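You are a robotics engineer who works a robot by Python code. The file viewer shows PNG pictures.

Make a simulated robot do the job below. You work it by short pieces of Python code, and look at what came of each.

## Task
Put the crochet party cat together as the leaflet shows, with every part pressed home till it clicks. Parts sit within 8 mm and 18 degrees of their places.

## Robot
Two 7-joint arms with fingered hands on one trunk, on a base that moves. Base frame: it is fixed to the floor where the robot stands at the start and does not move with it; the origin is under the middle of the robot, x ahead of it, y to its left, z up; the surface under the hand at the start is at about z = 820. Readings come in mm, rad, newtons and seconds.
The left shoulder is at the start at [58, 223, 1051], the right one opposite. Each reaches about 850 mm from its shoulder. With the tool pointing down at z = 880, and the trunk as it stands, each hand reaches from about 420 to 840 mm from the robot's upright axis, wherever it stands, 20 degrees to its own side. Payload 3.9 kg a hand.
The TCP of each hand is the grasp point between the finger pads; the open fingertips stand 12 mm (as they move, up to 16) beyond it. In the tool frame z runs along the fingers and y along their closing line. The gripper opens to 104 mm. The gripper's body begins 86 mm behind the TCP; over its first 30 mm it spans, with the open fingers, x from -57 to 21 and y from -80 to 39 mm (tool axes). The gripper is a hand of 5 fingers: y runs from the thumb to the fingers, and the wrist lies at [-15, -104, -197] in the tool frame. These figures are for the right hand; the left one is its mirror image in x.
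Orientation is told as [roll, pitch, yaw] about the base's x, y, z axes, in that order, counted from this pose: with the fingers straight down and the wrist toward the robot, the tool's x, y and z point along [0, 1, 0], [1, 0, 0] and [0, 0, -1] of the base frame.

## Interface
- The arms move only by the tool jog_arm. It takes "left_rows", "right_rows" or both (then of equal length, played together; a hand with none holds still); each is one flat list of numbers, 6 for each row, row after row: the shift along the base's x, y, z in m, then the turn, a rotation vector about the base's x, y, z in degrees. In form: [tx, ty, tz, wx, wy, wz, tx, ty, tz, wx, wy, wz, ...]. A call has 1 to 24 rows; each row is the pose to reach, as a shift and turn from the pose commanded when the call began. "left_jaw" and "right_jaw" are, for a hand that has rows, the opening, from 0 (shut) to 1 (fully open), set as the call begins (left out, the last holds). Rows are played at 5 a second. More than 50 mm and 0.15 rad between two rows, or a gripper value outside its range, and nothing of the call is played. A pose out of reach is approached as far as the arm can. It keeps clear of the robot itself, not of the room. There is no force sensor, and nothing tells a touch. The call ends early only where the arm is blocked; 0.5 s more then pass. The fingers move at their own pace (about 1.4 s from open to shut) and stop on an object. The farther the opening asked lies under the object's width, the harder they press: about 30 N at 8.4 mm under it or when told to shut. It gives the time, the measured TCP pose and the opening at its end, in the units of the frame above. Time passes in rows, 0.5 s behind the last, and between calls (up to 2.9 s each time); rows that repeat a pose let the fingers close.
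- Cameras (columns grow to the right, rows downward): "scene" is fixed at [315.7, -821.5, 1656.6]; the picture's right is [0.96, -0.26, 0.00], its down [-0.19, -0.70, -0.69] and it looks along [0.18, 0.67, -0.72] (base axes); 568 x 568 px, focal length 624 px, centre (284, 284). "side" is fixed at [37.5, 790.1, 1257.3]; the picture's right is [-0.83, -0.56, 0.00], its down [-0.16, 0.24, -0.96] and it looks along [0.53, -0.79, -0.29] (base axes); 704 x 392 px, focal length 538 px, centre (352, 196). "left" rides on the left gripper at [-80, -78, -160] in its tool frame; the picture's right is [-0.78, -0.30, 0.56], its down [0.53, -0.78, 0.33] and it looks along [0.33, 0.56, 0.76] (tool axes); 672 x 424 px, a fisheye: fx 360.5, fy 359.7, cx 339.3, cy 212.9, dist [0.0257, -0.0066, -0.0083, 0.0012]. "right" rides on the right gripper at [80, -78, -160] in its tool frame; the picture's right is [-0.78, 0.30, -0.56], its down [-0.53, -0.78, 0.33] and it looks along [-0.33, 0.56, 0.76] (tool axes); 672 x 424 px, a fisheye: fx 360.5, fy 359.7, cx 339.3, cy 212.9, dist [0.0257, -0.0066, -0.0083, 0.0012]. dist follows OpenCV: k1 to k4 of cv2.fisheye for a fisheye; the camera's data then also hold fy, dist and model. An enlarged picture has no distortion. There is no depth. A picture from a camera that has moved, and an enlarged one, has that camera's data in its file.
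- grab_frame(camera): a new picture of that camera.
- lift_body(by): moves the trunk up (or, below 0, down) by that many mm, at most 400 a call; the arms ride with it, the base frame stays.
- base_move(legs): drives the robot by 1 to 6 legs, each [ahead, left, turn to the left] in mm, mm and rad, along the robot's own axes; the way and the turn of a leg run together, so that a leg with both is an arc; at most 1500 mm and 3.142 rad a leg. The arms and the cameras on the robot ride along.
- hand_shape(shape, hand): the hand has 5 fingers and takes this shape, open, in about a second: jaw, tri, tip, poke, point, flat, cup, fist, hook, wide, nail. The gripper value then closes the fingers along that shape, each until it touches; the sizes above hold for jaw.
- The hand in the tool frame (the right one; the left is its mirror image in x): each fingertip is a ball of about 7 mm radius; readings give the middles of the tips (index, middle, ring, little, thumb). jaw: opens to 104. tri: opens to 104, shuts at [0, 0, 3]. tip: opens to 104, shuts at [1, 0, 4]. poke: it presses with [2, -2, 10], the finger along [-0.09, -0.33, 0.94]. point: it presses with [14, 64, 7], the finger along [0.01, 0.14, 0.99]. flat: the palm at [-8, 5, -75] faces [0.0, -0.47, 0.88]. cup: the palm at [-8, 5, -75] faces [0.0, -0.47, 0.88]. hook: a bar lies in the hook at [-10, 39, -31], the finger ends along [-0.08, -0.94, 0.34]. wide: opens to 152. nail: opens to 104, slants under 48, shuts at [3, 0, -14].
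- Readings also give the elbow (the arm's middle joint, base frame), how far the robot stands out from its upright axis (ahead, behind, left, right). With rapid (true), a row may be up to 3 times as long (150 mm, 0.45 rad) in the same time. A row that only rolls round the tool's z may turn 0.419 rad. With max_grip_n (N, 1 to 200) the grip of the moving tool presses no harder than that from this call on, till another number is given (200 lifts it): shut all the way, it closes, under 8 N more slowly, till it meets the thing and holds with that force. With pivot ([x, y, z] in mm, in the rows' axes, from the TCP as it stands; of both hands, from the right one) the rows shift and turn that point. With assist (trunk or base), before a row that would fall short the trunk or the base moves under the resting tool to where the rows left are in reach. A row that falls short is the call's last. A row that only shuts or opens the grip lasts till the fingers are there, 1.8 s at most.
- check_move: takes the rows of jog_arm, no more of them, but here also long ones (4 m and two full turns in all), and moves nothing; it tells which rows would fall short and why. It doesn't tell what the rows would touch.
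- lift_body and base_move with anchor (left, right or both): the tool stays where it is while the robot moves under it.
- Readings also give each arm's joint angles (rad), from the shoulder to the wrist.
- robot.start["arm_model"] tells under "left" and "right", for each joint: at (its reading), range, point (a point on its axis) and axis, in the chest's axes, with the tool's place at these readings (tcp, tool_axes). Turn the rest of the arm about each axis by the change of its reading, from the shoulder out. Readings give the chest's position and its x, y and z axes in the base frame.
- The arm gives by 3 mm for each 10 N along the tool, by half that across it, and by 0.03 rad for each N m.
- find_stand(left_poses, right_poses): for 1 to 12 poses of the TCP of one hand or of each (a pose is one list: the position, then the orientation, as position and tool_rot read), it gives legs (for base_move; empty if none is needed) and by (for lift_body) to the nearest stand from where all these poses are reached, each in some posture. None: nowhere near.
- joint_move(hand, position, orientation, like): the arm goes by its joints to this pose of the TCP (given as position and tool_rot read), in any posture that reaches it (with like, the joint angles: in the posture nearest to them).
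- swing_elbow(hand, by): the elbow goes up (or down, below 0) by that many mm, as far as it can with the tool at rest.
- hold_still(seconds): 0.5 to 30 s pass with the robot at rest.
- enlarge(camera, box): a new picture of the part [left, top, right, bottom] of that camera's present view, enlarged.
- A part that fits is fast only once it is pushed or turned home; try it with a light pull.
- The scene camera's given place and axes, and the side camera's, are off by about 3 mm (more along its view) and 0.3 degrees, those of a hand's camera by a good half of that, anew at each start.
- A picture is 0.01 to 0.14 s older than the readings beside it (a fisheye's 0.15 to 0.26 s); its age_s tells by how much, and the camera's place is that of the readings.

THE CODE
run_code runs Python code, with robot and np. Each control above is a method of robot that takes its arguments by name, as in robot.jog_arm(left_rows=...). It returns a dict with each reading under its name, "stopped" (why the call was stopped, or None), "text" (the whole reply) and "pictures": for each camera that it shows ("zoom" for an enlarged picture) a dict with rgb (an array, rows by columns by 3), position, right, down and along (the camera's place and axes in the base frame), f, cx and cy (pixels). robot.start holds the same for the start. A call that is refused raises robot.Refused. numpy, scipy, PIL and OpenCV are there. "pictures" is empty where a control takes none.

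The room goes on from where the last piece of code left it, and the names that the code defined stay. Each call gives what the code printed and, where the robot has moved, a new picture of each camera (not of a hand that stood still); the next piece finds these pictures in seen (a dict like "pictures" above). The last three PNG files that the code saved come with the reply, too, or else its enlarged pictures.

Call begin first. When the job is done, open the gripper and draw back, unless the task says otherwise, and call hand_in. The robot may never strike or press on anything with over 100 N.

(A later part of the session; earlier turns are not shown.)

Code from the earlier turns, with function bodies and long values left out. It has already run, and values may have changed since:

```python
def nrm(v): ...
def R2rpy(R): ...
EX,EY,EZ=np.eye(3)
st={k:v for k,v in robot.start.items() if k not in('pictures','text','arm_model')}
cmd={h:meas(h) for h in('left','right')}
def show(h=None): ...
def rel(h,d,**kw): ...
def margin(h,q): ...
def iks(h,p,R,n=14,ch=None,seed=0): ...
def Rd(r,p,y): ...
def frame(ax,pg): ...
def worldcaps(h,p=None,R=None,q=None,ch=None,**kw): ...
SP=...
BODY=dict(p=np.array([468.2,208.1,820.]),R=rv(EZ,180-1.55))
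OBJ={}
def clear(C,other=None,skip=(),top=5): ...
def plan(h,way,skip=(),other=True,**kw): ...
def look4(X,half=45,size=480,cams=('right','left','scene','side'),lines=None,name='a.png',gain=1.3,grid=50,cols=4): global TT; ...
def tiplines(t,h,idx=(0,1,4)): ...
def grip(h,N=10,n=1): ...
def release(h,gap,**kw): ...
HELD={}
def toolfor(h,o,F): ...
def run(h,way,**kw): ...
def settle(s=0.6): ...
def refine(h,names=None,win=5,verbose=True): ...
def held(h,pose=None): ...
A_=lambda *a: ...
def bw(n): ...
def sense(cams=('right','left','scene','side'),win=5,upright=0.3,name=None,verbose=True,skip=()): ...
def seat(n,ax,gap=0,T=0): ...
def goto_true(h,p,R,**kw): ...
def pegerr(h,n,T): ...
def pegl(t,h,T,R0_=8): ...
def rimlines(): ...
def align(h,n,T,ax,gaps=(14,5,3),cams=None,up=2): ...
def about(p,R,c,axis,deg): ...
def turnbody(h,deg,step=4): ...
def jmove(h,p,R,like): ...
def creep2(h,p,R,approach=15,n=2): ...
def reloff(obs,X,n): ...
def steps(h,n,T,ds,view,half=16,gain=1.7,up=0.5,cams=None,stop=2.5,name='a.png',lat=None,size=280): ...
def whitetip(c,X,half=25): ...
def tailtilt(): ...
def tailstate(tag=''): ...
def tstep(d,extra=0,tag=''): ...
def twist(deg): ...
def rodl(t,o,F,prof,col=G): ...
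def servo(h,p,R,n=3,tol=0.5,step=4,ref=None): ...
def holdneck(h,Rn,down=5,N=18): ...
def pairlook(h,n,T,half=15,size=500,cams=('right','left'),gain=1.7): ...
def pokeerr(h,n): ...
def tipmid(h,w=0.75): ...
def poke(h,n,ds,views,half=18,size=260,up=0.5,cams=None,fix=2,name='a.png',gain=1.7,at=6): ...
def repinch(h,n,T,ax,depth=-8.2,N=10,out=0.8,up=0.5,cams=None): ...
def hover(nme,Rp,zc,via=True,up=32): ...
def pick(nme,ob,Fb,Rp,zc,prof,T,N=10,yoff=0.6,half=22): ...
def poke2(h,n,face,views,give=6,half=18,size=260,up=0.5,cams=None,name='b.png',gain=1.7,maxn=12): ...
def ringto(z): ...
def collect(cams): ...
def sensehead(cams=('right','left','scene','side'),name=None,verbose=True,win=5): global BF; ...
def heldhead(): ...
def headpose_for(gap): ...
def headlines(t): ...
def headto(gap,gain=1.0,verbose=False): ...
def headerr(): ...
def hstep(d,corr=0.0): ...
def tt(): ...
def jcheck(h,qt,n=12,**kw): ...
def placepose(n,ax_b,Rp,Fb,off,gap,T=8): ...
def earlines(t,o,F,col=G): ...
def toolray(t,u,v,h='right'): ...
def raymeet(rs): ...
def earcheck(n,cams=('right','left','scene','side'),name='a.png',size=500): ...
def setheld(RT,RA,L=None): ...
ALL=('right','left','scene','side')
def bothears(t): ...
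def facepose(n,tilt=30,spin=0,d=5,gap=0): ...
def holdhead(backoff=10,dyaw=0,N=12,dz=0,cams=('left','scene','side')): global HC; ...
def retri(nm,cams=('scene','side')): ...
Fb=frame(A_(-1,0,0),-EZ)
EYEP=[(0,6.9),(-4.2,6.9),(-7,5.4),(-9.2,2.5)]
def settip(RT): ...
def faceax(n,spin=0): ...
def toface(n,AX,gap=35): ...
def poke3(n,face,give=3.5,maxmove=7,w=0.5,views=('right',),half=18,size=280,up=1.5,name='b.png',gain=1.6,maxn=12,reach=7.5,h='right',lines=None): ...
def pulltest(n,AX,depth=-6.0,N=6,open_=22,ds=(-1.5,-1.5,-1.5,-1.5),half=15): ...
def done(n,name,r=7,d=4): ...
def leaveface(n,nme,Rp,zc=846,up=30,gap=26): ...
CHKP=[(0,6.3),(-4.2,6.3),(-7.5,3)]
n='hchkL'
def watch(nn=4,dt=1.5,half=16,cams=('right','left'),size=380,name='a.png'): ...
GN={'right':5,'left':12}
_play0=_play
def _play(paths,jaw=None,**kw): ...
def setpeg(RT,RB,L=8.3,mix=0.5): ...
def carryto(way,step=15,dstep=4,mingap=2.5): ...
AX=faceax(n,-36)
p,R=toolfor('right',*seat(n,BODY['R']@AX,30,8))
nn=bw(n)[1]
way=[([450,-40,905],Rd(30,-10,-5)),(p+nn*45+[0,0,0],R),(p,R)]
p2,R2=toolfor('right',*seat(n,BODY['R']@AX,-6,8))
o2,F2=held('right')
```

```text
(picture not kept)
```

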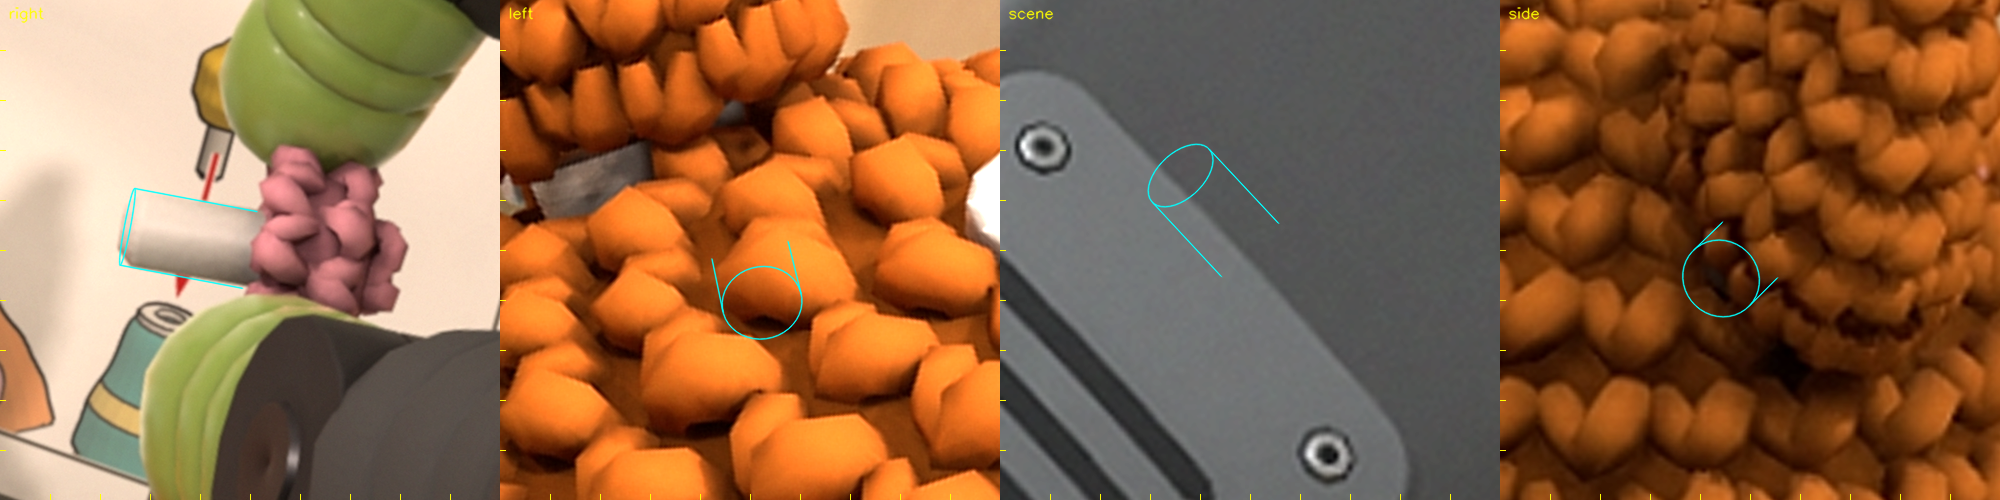

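```python
align('right',n,8.3,AX,gaps=(15,6,2.5),cams=ALL,up=2);sense(upright=2,name='c.png')
pairlook('right',n,8.3,half=13,size=600,cams=('right','scene'),gain=1.5);print(st['right_fingertips'],st['left_fingertips'])
```

```text
gap 14.53 lateral [ 0.03 -0.07  0.42] angle 0.2 ax in body [ 0.56 -0.59 -0.59]
gap 6.82 lateral [-0.89 -0.53  0.72] angle 0.1 ax in body [ 0.56 -0.59 -0.58]
gap 2.36 lateral [-0.05 -0.01 -0.07] angle 0.1 ax in body [ 0.56 -0.59 -0.58]
seen right:headtop right:heyeR right:hchkR right:hmuz left:headtop scene:headtop scene:heyeR side:headtop side:hchkR +0 static
body [475.12 216.94 821.16] rpy [  -1.07    1.95 -115.97] moved [ 0.02 -0.01  0.    0.   -0.01 -0.01] {'right': [0.02, -0.55, -0.88], 'left': [0.33, 0.32, -0.41]}
[[-0.1, 11.0, 3.9], [-8.2, -2.9, -53.6], [-24.5, -5.5, -60.6], [-36.1, -7.2, -67.2], [1.3, -14.7, 3.1]] [[-8.9, 45.9, 6.1], [8.9, 41.0, 4.2], [25.3, -3.8, -65.0], [36.3, -5.6, -70.8], [-0.3, -47.0, 3.8]]
at 1601 s; pictures: scene, right, side, z.png, c.png, a.png
```

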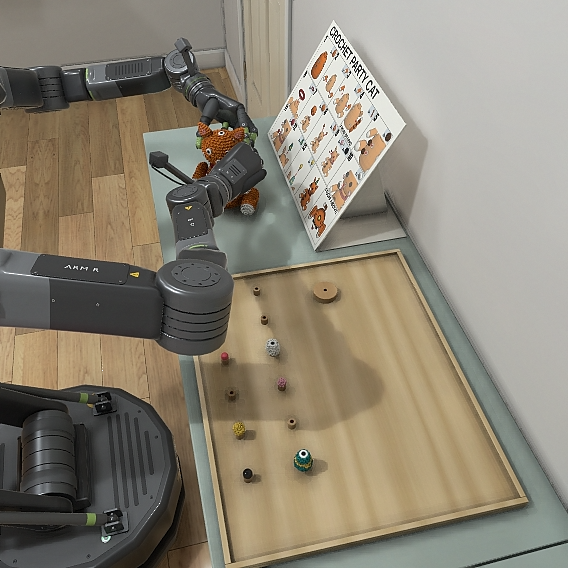

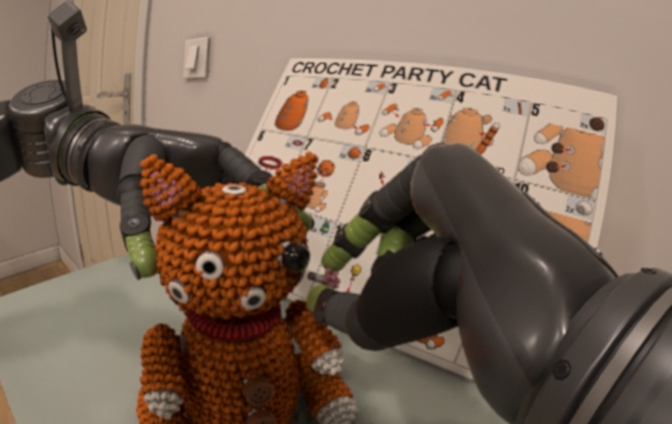

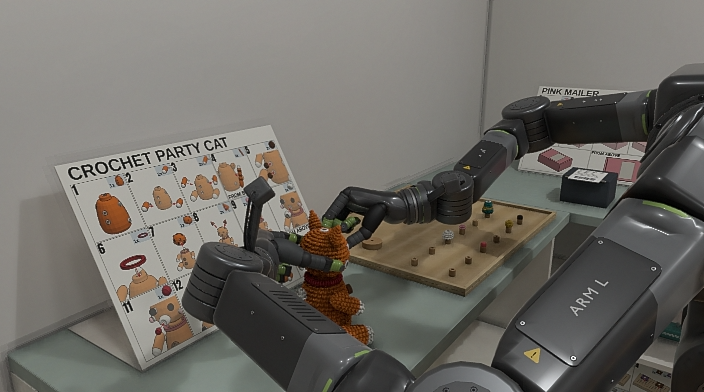

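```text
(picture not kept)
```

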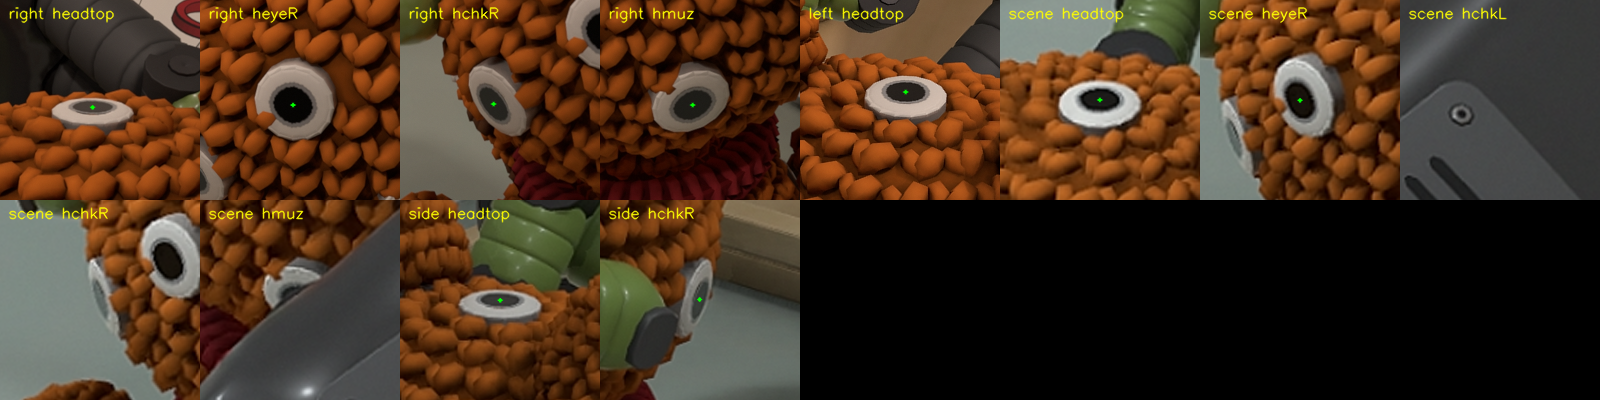

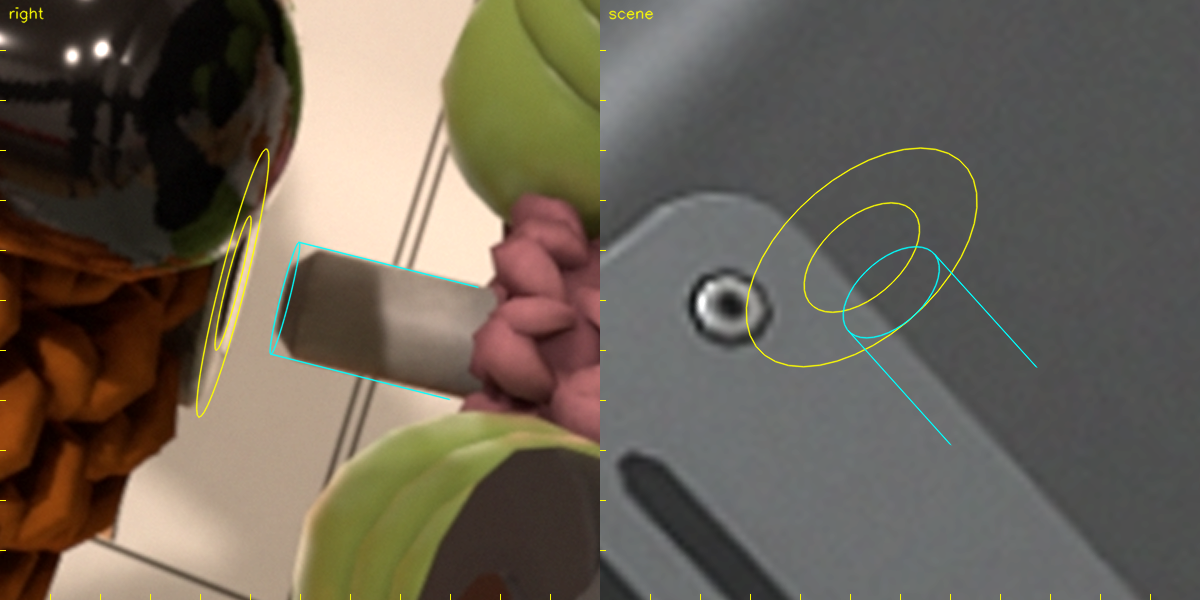

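```python
steps('right',n,8.3,[1.5,1.2,1.2,1.0],('right',),half=14,cams=ALL,up=2,gain=1.6,size=460,stop=1.3);print(st['right_fingertips']);pegerr('right',n,8.3)
```

```text
cmd 0.8 gap 1.07 socket moved 0.21 hand lag 0.01 grip 7.7
cmd -0.4 gap -0.17 socket moved 0.11 hand lag 0.08 grip 7.7
cmd -1.6 gap -0.91 socket moved 0.36 hand lag 0.28 grip 7.7
cmd -2.6 gap -1.02 socket moved 0.42 hand lag 1.11 grip 7.7
BLOCKED early
[[-0.1, 11.0, 3.9], [-8.2, -2.9, -53.6], [-24.5, -5.5, -60.6], [-36.1, -7.2, -67.2], [1.3, -14.7, 3.1]]
gap -1.02 lateral [-0.06 -0.07  0.23] angle 0.3 ax in body [ 0.56 -0.59 -0.58]
at 1605 s; pictures: scene, right, side, z.png, a.png
```

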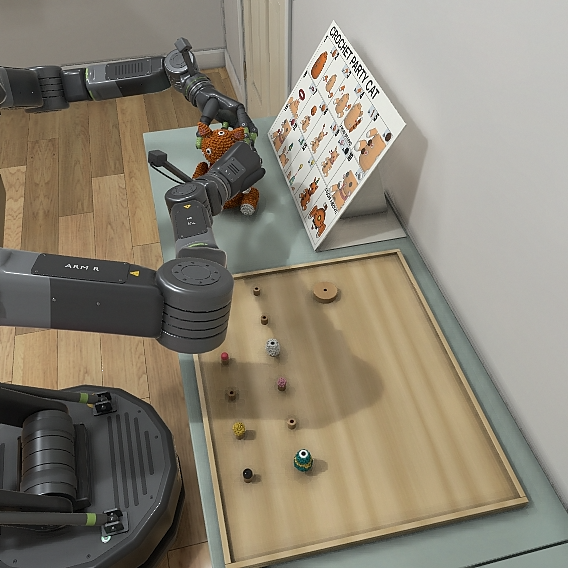

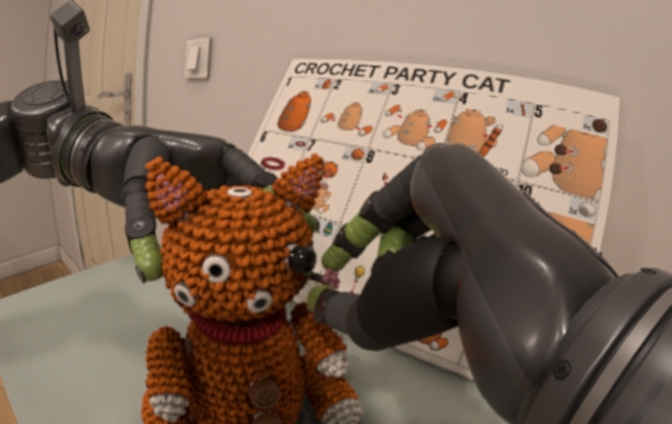

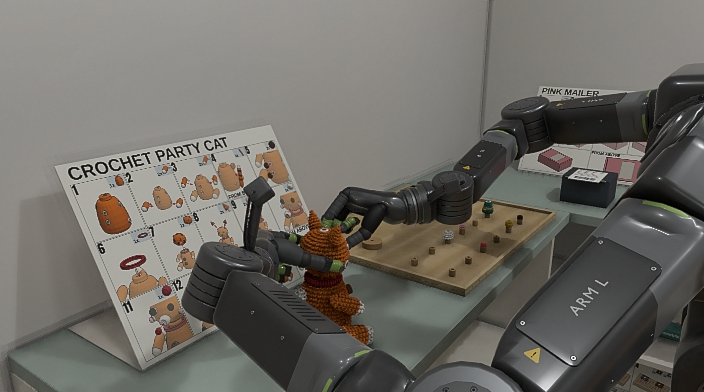

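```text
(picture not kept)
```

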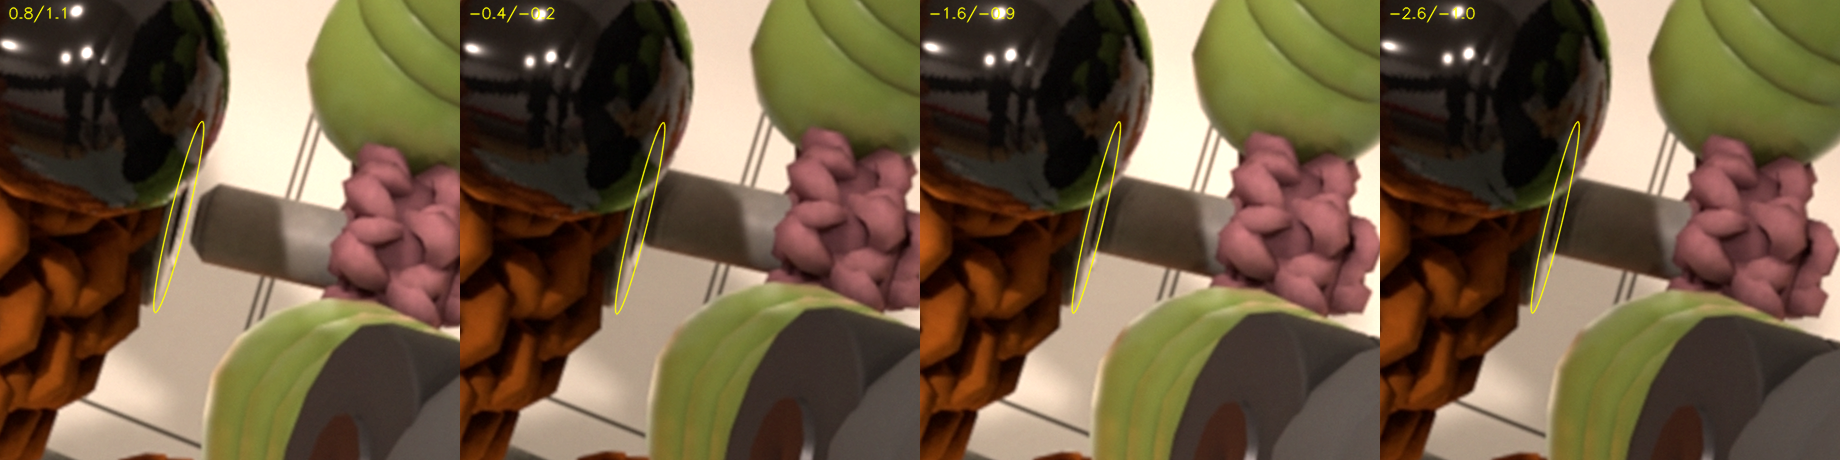

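```python
steps('right',n,8.3,[1.0,1.0,1.0],('right',),half=14,cams=ALL,up=2,gain=1.6,size=460,stop=1.2);print(st['right_fingertips']);pegerr('right',n,8.3)
```

```text
cmd -2.0 gap -1.75 socket moved 0.19 hand lag 0.08 grip 7.7
cmd -3.0 gap -2.45 socket moved -0.02 hand lag 0.59 grip 4.5
cmd -4.0 gap -4.92 socket moved -0.10 hand lag -0.80 grip 6.4
[[1.9, 9.3, 3.7], [-8.2, -2.9, -53.6], [-24.5, -5.5, -60.6], [-36.1, -7.2, -67.2], [0.6, -14.0, 4.0]]
gap -4.92 lateral [-0.18 -0.15  0.39] angle 0.3 ax in body [ 0.56 -0.59 -0.58]
at 1608 s; pictures: scene, right, side, z.png, a.png
```

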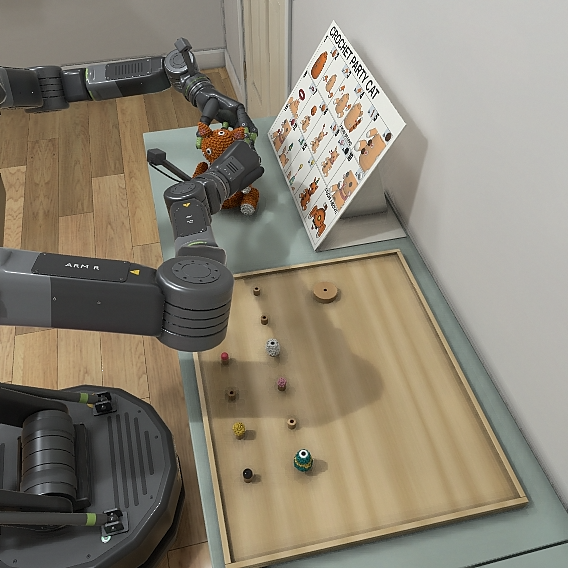

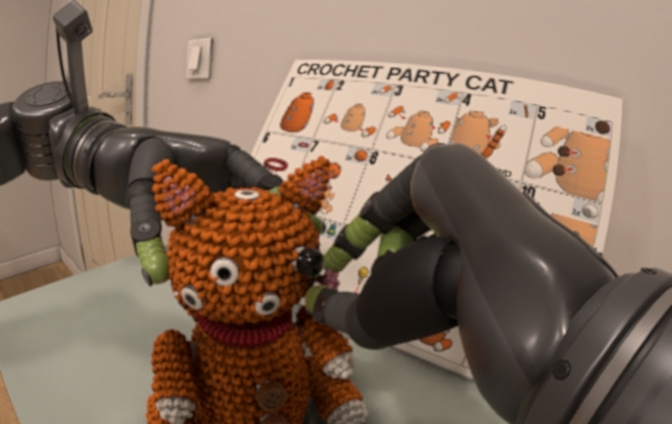

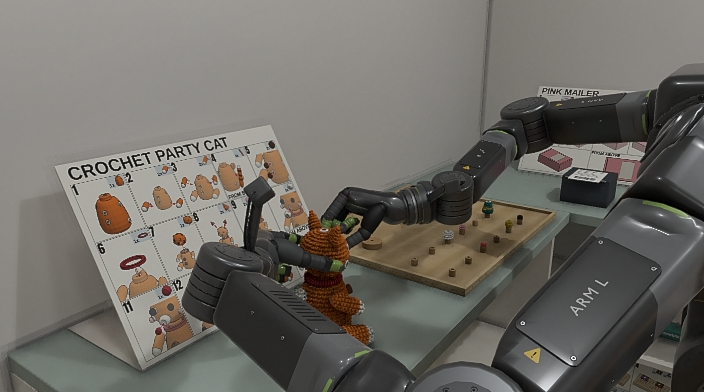

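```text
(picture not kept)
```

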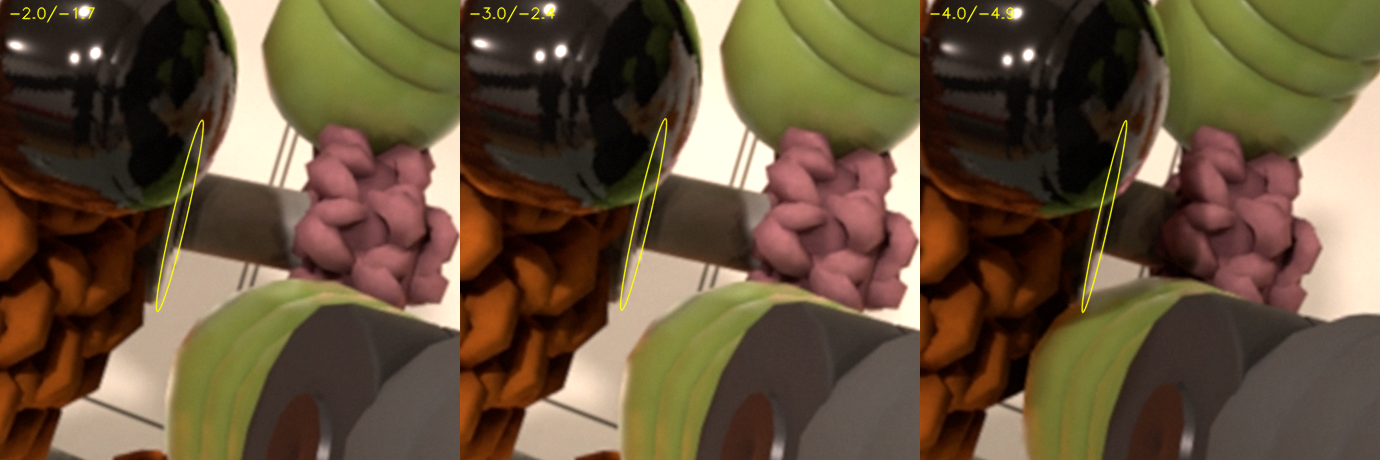

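```python
steps('right',n,8.3,[1.3,1.3,1.3,1.3],('right',),half=14,cams=ALL,up=2,gain=1.8,size=460);print(st['right_fingertips']);pegerr('right',n,8.3)
```

```text
cmd -6.2 gap -5.30 socket moved 0.27 hand lag 0.65 grip 6.4
cmd -7.5 gap -6.83 socket moved 0.26 hand lag 0.42 grip 6.4
cmd -8.8 gap -7.06 socket moved 0.66 hand lag 1.10 grip 5.3
cmd -10.1 gap -7.36 socket moved 0.89 hand lag 1.86 grip 6.0
[[1.9, 9.3, 3.7], [-9.0, -3.3, -57.0], [-25.1, -5.4, -64.1], [-35.7, -5.9, -69.1], [0.1, -13.8, 4.1]]
gap -7.36 lateral [-0.74 -0.48  0.82] angle 0.7 ax in body [ 0.55 -0.59 -0.59]
at 1612 s; pictures: scene, side, z.png, a.png
```

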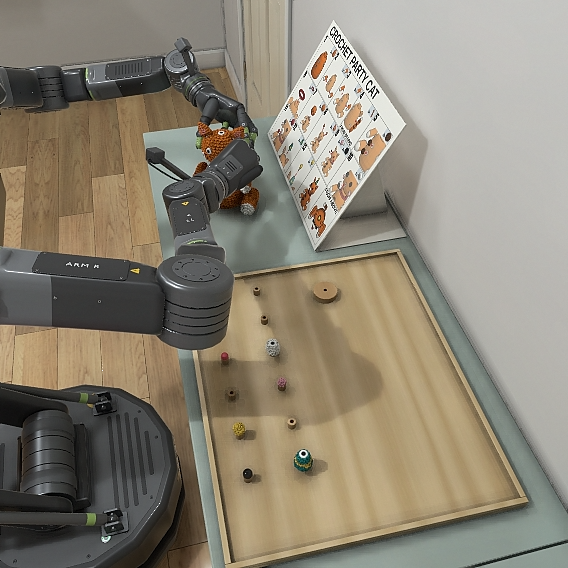

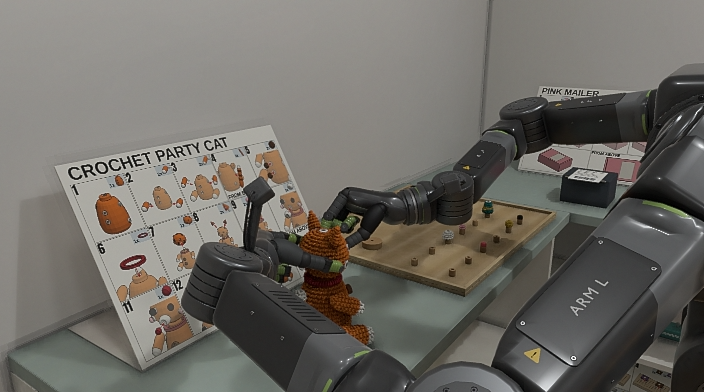

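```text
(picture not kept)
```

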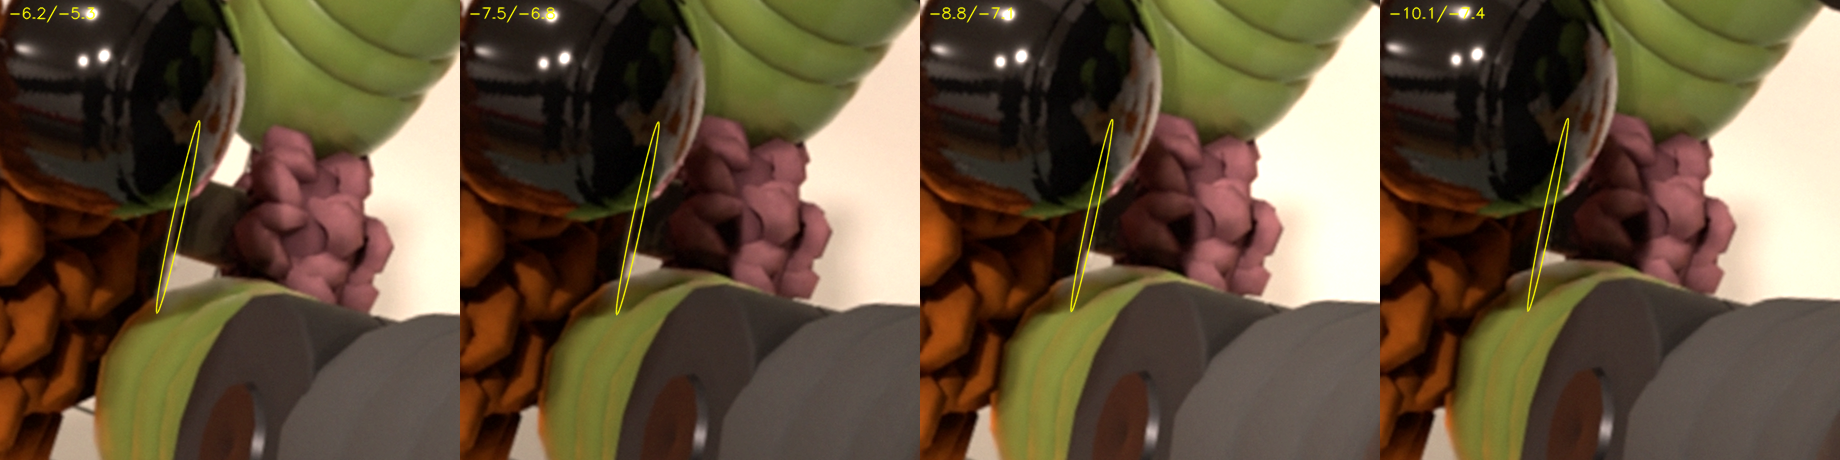

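```python
nn=bw(n)[1];rel('right',nn*2.5,step=2);settle();release('right',17);settle();rel('right',nn*24,step=5);settle();sense(upright=2,skip=(n,))
look4(bw(n)[0]+bw(n)[1]*3,half=16,size=500,gain=1.6,cams=('right','scene'),name='c.png')
def stdheld(d=3.5):
    pg=A_(0.5,0,0.866);HELD['right']=(A_(0.5,-1.3,3.7)+d*pg,frame(A_(0,-1,0),pg))
stdheld();AX=faceax(n,-10);p,R=toolfor('right',*seat(n,BODY['R']@AX,16,8));plan('right',[(p,R)],gap=0,shape='tip')
grip('right',8);goto_true('right',p,R,step=10,dstep=5);settle();sense(upright=2,skip=(n,));pokeerr('right',n)
poke3(n,9.5)
o2,F2=seat(n,BODY['R']@AX,-8.5,8);look4(bw(n)[0]+bw(n)[1]*3,half=14,size=500,gain=1.6,cams=('right','scene'),lines=lambda t:rodl(t,o2,F2,CHKP[:1]))
```

```text
seen right:headtop right:heyeR right:hchkR right:hmuz left:headtop scene:headtop scene:heyeR scene:hmuz side:headtop side:hchkR +0 static
body [475.14 216.42 821.04] rpy [  -0.92    1.78 -115.96] moved [ 0.09 -0.19  0.26  0.54 -0.08 -0.29] {'right': [0.62, -1.0, 0.27], 'left': [0.31, 0.39, -0.46]}
right [511.01 152.28 938.87] ik True mg 0.27 [(18.9, 'cat_head', 't4'), (22.7, 'cat_eyeL', 't4'), (33.9, 'OTHER', 't0'), (34.7, 'cat_armL', 't0')]
every row is in reach
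right gap 0.0 [[1.5, 2.6, 4.7], [-8.7, -3.2, -52.7], [-23.9, -6.9, -59.6], [-34.9, -8.3, -65.7], [-0.4, -5.8, 3.3]]
seen right:headtop right:heyeR right:hmuz left:headtop scene:headtop scene:heyeR scene:hmuz side:headtop +1 static
body [476.75 212.51 820.94] rpy [   0.15    0.84 -116.9 ] moved [ 1.61 -3.91 -0.1  -1.31 -0.54 -0.97] {'right': [1.39, -1.17, -0.43], 'left': [0.25, 0.34, -0.48]}
tips 27.0 out, lateral [ 4.72  2.19 -1.34]
tips out 16.8 lat 1.7 give 0.2 socket moved 0.2 left hand 0.0
tips out 15.9 lat 0.5 give 0.2 socket moved 0.5 left hand 0.2
tips out 15.0 lat 0.4 give 1.2 socket moved 0.9 left hand 0.3
tips out 15.2 lat 0.7 give 1.6 socket moved 2.7 left hand 0.7
tips out 16.3 lat 3.4 give 2.4 socket moved 4.7 left hand 1.4
tips out 15.0 lat 2.7 give 3.6 socket moved 4.3 left hand 1.4
at 1671 s; pictures: scene, right, left, side, b.png, z.png, a.png
```

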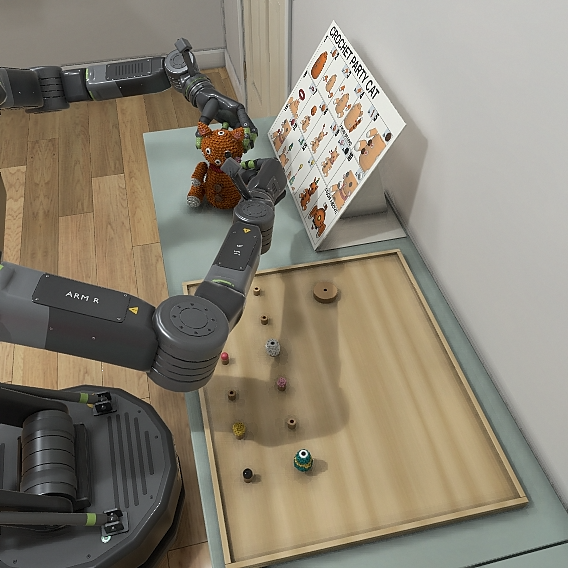

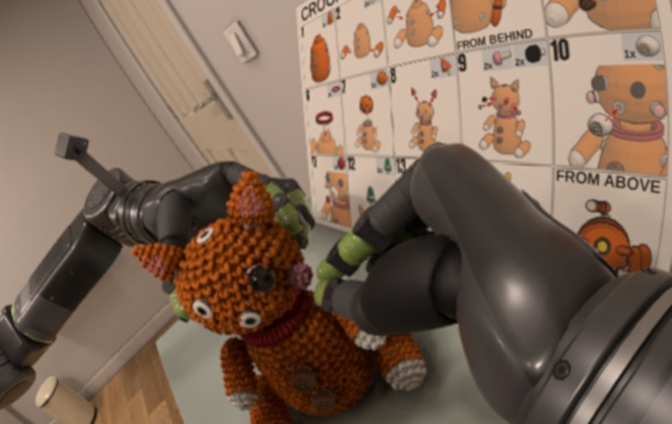

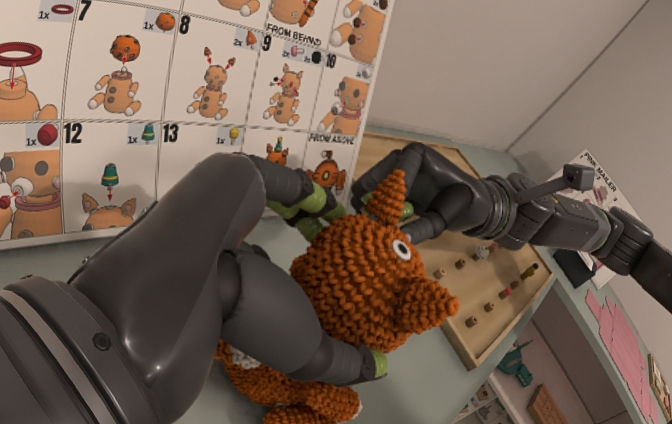

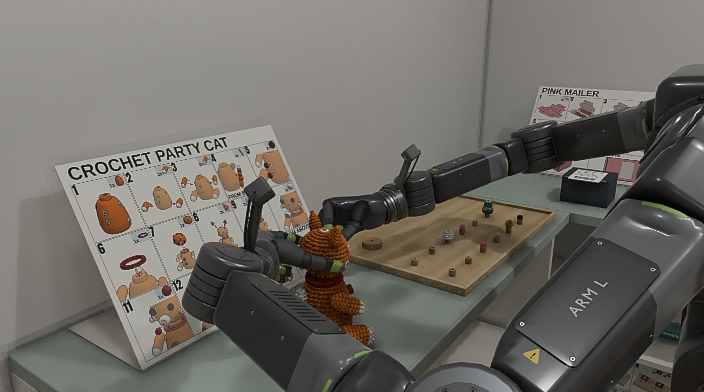

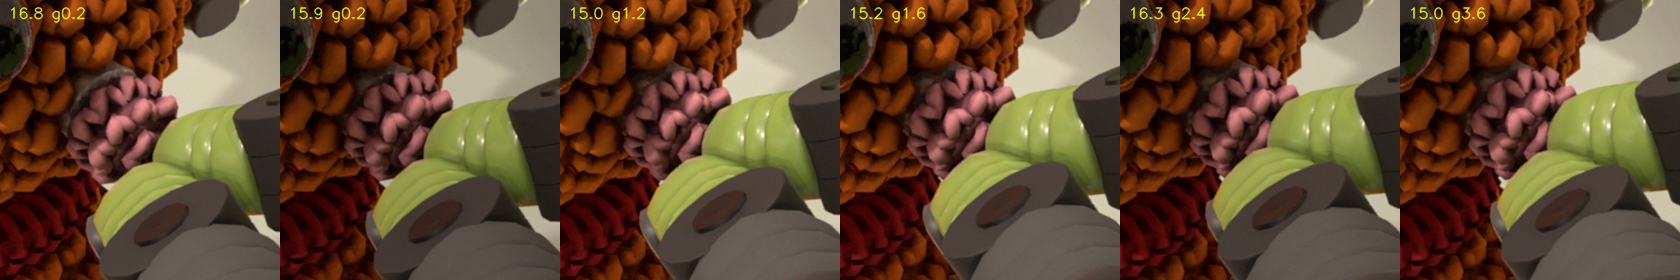

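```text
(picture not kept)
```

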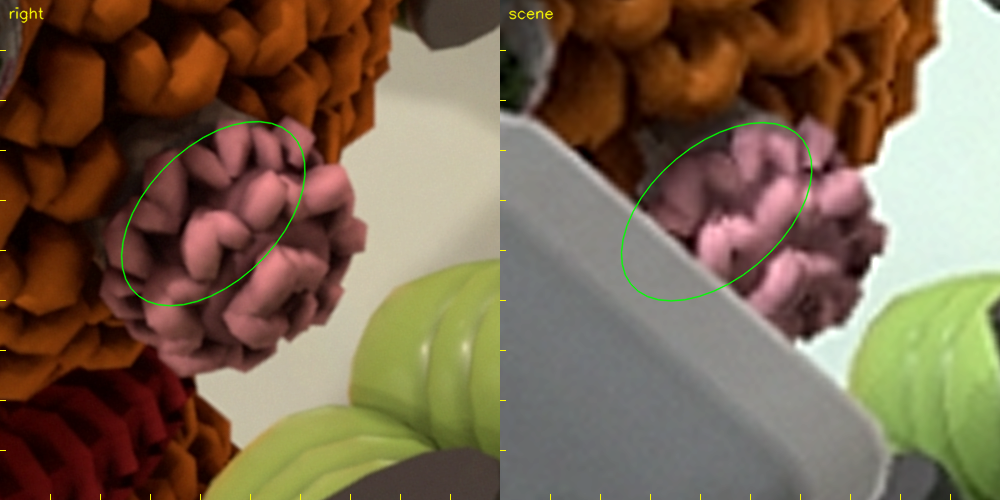

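```python
stdheld(3.0);pulltest(n,AX,depth=-6.3,N=6,open_=20,ds=(-1.5,-1.5,-1.5,-1.2))
```

```text
final err [-0.46  0.32 -0.43]
right gap 9.4 [[0.4, 11.7, 4.0], [-9.1, -2.3, -55.5], [-25.2, -6.1, -61.6], [-35.6, -7.6, -67.9], [0.9, -13.5, 2.4]]
right gap 10.0 [[0.8, 11.4, 3.4], [-8.9, -2.0, -58.2], [-25.3, -4.7, -65.4], [-35.9, -6.3, -70.3], [-1.4, -13.3, 1.7]]
cmd -6.2 gap -6.47 socket moved -0.18 hand lag -0.05 grip 10.0
cmd -4.7 gap -6.11 socket moved -1.07 hand lag -0.29 grip 10.0
cmd -3.2 gap -5.81 socket moved -2.31 hand lag -0.27 grip 10.0
cmd -1.7 gap -4.36 socket moved -2.32 hand lag -0.29 grip 10.0
cmd -0.5 gap 1.64 socket moved 0.27 hand lag 1.91 grip 7.3
at 1688 s; pictures: scene, right, side, z.png, a.png
```

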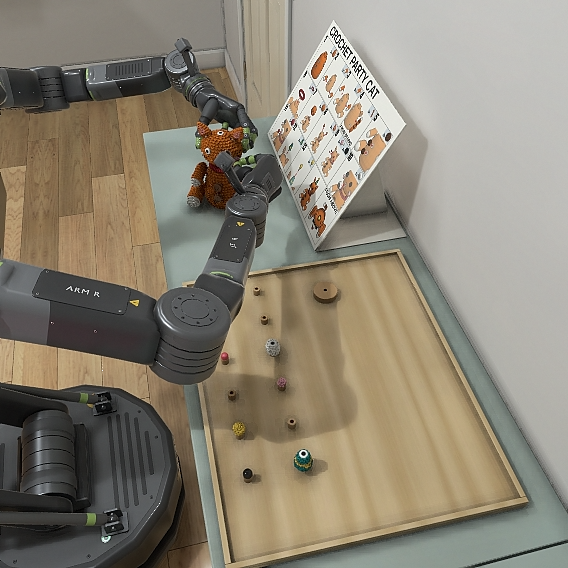

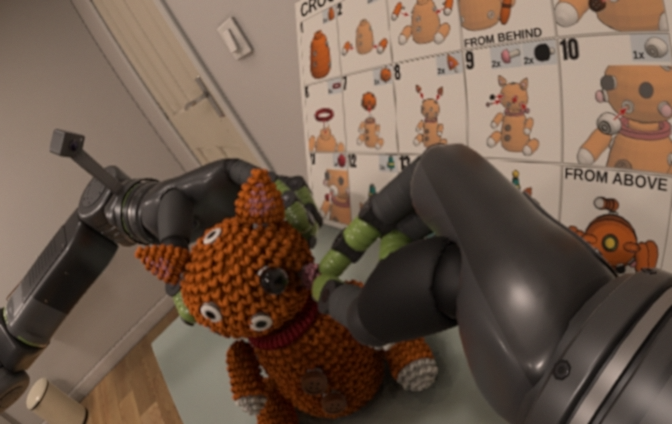

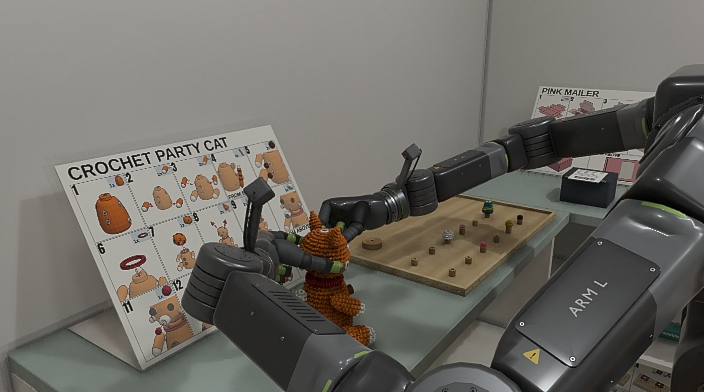

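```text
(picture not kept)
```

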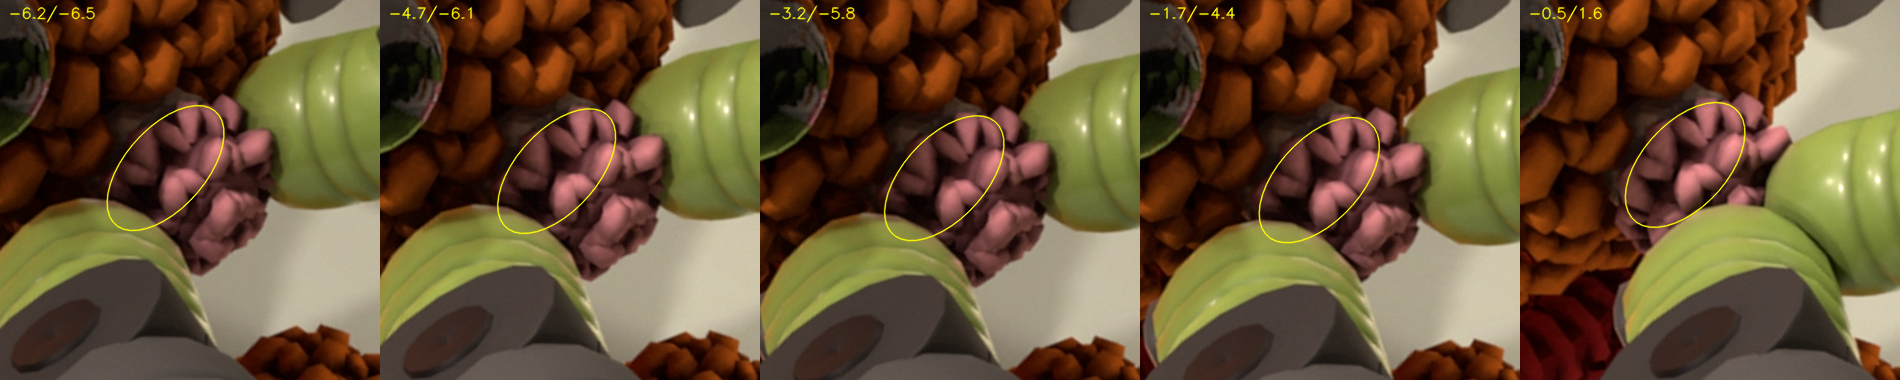

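```python
done(n,'chkL');Rp=Rd(-30,0,-15)
SP['eye2']=SP['eye2']+[-0.5,0,0]
leaveface(n,'eye2',Rp)
ob=A_(*SP['eye2'][:2],841.0)
look4(ob+[0,0,3],half=14,size=500,cams=('right','scene','side'),gain=1.6,lines=lambda t:rodl(t,ob,Fb,EYEP),name='b.png');E4=dict(TT)
release('left',98);settle();sense(cams=('left','scene','side'),upright=2)
holdhead(backoff=9,dyaw=-8,dz=-2)
by=np.degrees(np.arctan2(BODY['R'][1,0],BODY['R'][0,0]));p_,R_=cmd['left']
plan('left',[about(p_,R_,BODY['p'],EZ,d) for d in (25,-67-by)],skip=('cat_head','cat_earL','cat_earR','cat_tail','cat_eyeL','cat_chkL'))
```

```text
right [527.4  103.38 942.63] ik True mg 0.34 [(29.4, 'cat_chkL', 't4'), (35.7, 'cat_eyeL', 't4'), (37.5, 'cat_head', 't4'), (43.8, 'cat_armL', 't4')]
right [ 456.95 -100.    985.  ] ik True mg 0.00 [(80.2, 'cat_chkL', 't0'), (80.6, 'leaflet', 'palm'), (84.3, 'cat_armL', 't0'), (86.1, 'cat_eyeL', 't4')]
right [ 376.81 -417.02  939.2 ] ik True mg 0.00 [(77.9, 'hat', 'f0'), (78.5, 'eye2', 't0'), (82.8, 'pom', 't4'), (90.9, 'rim', 't4')]
right [ 376.81 -417.02  879.2 ] ik True mg 0.00 [(21.9, 'eye2', 't0'), (32.4, 'hat', 'f0'), (34.6, 'rim', 't4'), (42.7, 'tray', 't0')]
every row is in reach
refine right ['hat'] dx [ 0.26 -0.14  0.53 -0.02 -0.26 -0.06] res [0.04]
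seen left:headtop +2 static
body [475.03 220.6  819.9 ] rpy [   0.07   -0.2  -117.62] moved [ 0.99  7.6  -0.66 -0.46  0.1  -0.  ] {'left': [0.4, -0.43, -1.35]}
err [ 0.56  0.01 -0.54]
left gap 74.3 [[-9.2, 40.9, 3.5], [8.2, 39.5, 3.5], [24.7, -6.1, -61.3], [35.7, -6.3, -67.9], [0.0, -49.9, 2.1]]
left gap 73.3 [[-9.5, 40.2, 4.4], [8.2, 39.3, 3.6], [25.3, -4.0, -64.7], [37.4, -5.9, -70.3], [0.0, -49.4, 2.4]]
seen left:headtop scene:headtop scene:heyeR scene:hmuz side:headtop side:hchkR +1 static
body [474.74 222.76 820.3 ] rpy [   0.23    0.21 -116.45] moved [-0.44  0.54  0.22  0.1  -0.36  0.49] {'left': [0.77, 0.56, -1.93]}
left [479.89 236.19 952.43] ik True mg 0.65 [(25.3, 'cat_ring', 't1'), (28.8, 'cat_armL', 't1'), (29.5, 'body', 't1'), (34.5, 'cat_armR', 't4')]
left [473.87 237.11 952.43] ik True mg 0.48 [(25.4, 'cat_ring', 't1'), (29.5, 'body', 't1'), (35.1, 'cat_armR', 't4'), (37.0, 'cat_armL', 't1')]
every row is in reach
at 1708 s; pictures: scene, right, left, side, b.png, z.png
```

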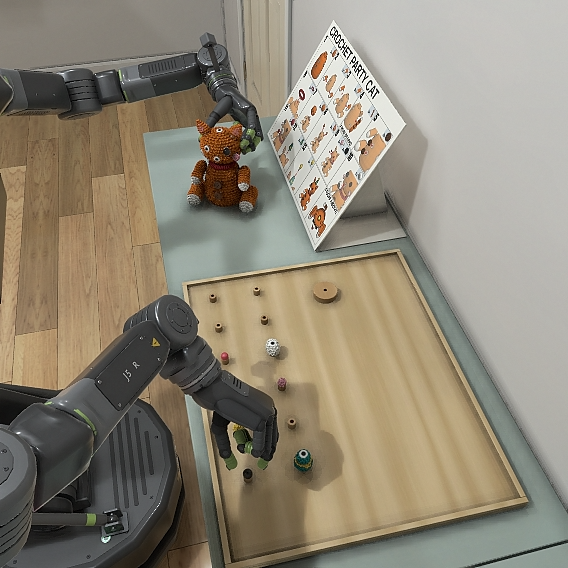

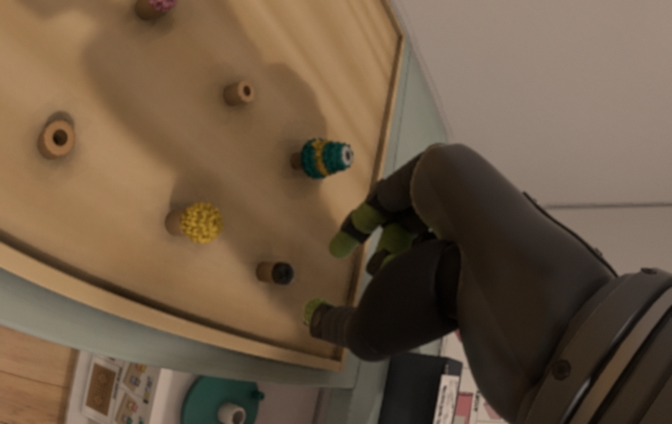

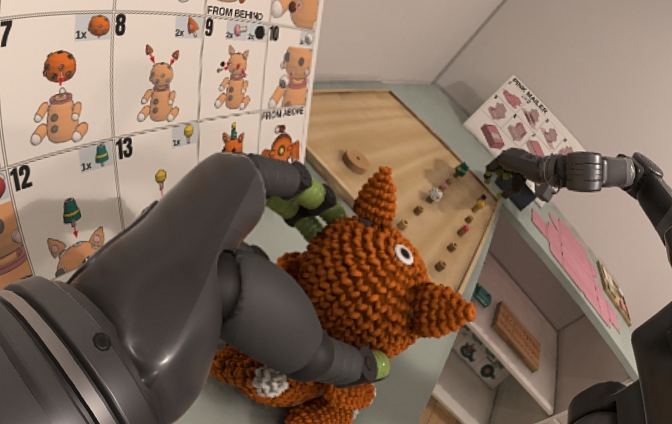

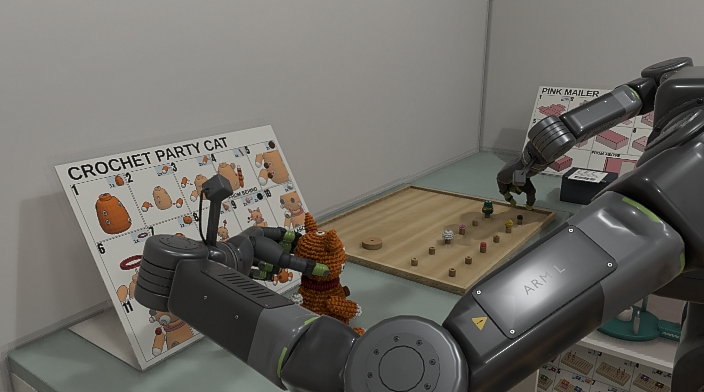

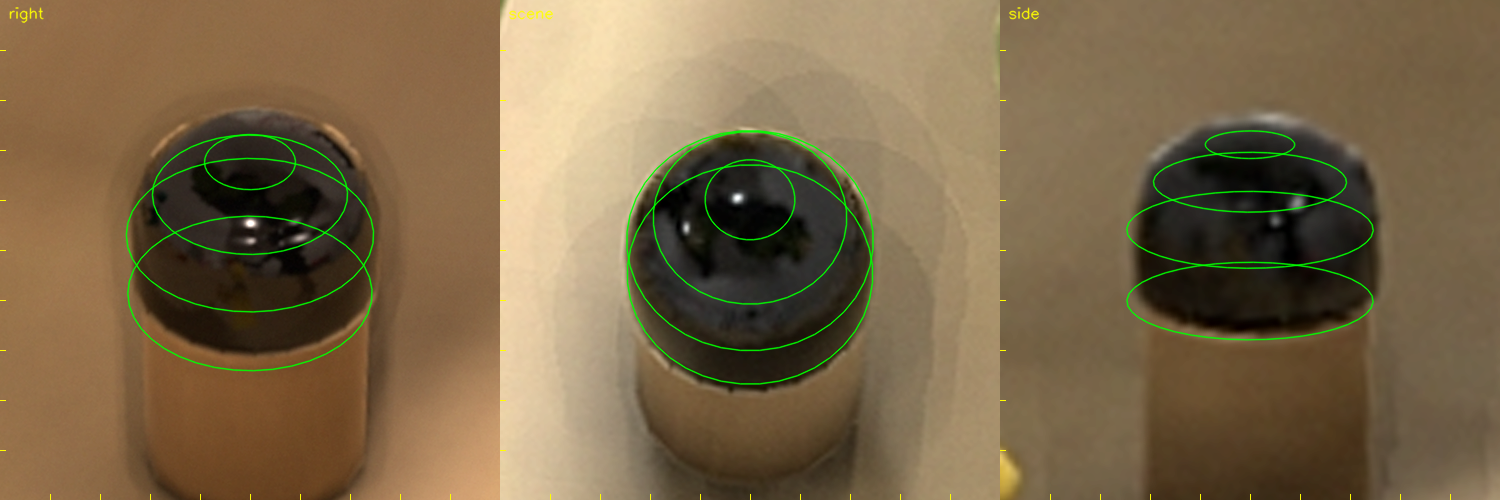

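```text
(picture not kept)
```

```python
turnbody('left',-67-by,step=3);sense(cams=('left','scene','side'),upright=1.0,win=7);sense(cams=('left','scene','side'),upright=1.0)
show('right')
ob=A_(376.2,-419.5,841.5);Fb2=frame(-Rp[:,1],-EZ)
pick('eye2',ob,Fb2,Rp,844.3,EYEP,8,N=6,yoff=1.0,half=18)
```

```text
seen left:headtop scene:headtop scene:heyeR scene:hchkR scene:hmuz side:headtop +2 static
body [471.24 222.09 820.35] rpy [ -0.36   0.43 -67.18] moved [-3.51 -0.68  0.05 -0.03  0.64 -0.18] {'left': [-1.17, 1.02, -1.31]}
seen left:headtop scene:headtop scene:heyeR scene:hchkR scene:hmuz side:headtop +2 static
body [471.17 222.09 820.34] rpy [ -0.38   0.44 -67.16] moved [-0.07  0.   -0.   -0.    0.02  0.03] {'left': [-1.13, 0.95, -1.35]}
right p [ 375.7 -417.3  878.7] err [-1.11 -0.28 -0.5 ] rerr [ 0.17  0.07 -0.07] gap 26.1 q [ 1.94  1.33 -2.21  2.31  0.61 -1.54  1.21]
final err [ 0.03 -0.01  0.21]
right gap 10.2 [[1.3, 11.7, 3.7], [-8.5, -3.6, -53.9], [-24.7, -5.9, -62.1], [-35.8, -7.0, -67.7], [-0.3, -12.7, 3.7]]
right gap 7.5 [[1.4, 10.8, 3.5], [-8.3, -1.4, -58.2], [-24.7, -4.7, -64.4], [-37.2, -5.9, -70.0], [0.8, -12.5, 3.0]]
9.6 [[1.6, 11.0, 4.0], [-8.3, -1.4, -58.2], [-24.7, -4.7, -64.4], [-37.2, -5.9, -70.0], [-0.7, -12.8, 3.3]]
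at 1725 s; pictures: scene, right, left, side, z.png, b.png, a.png
```

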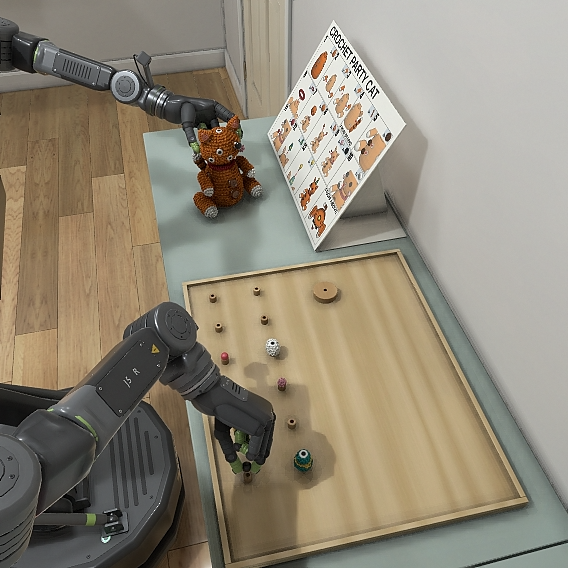

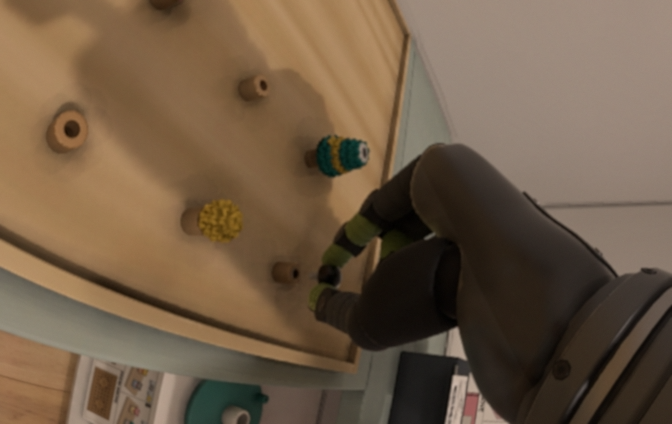

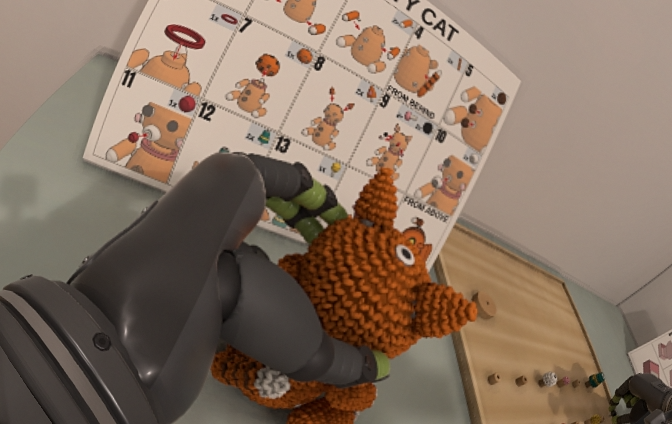

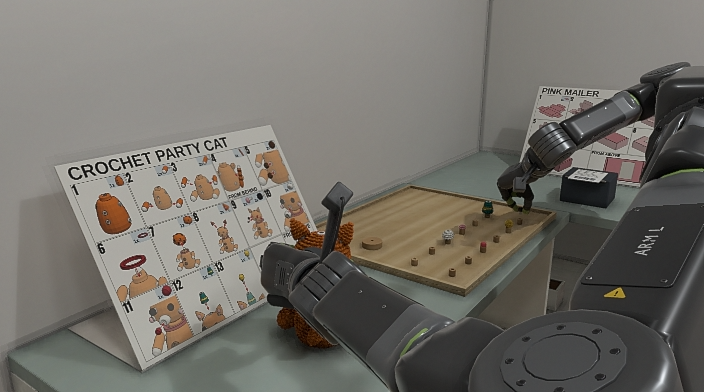

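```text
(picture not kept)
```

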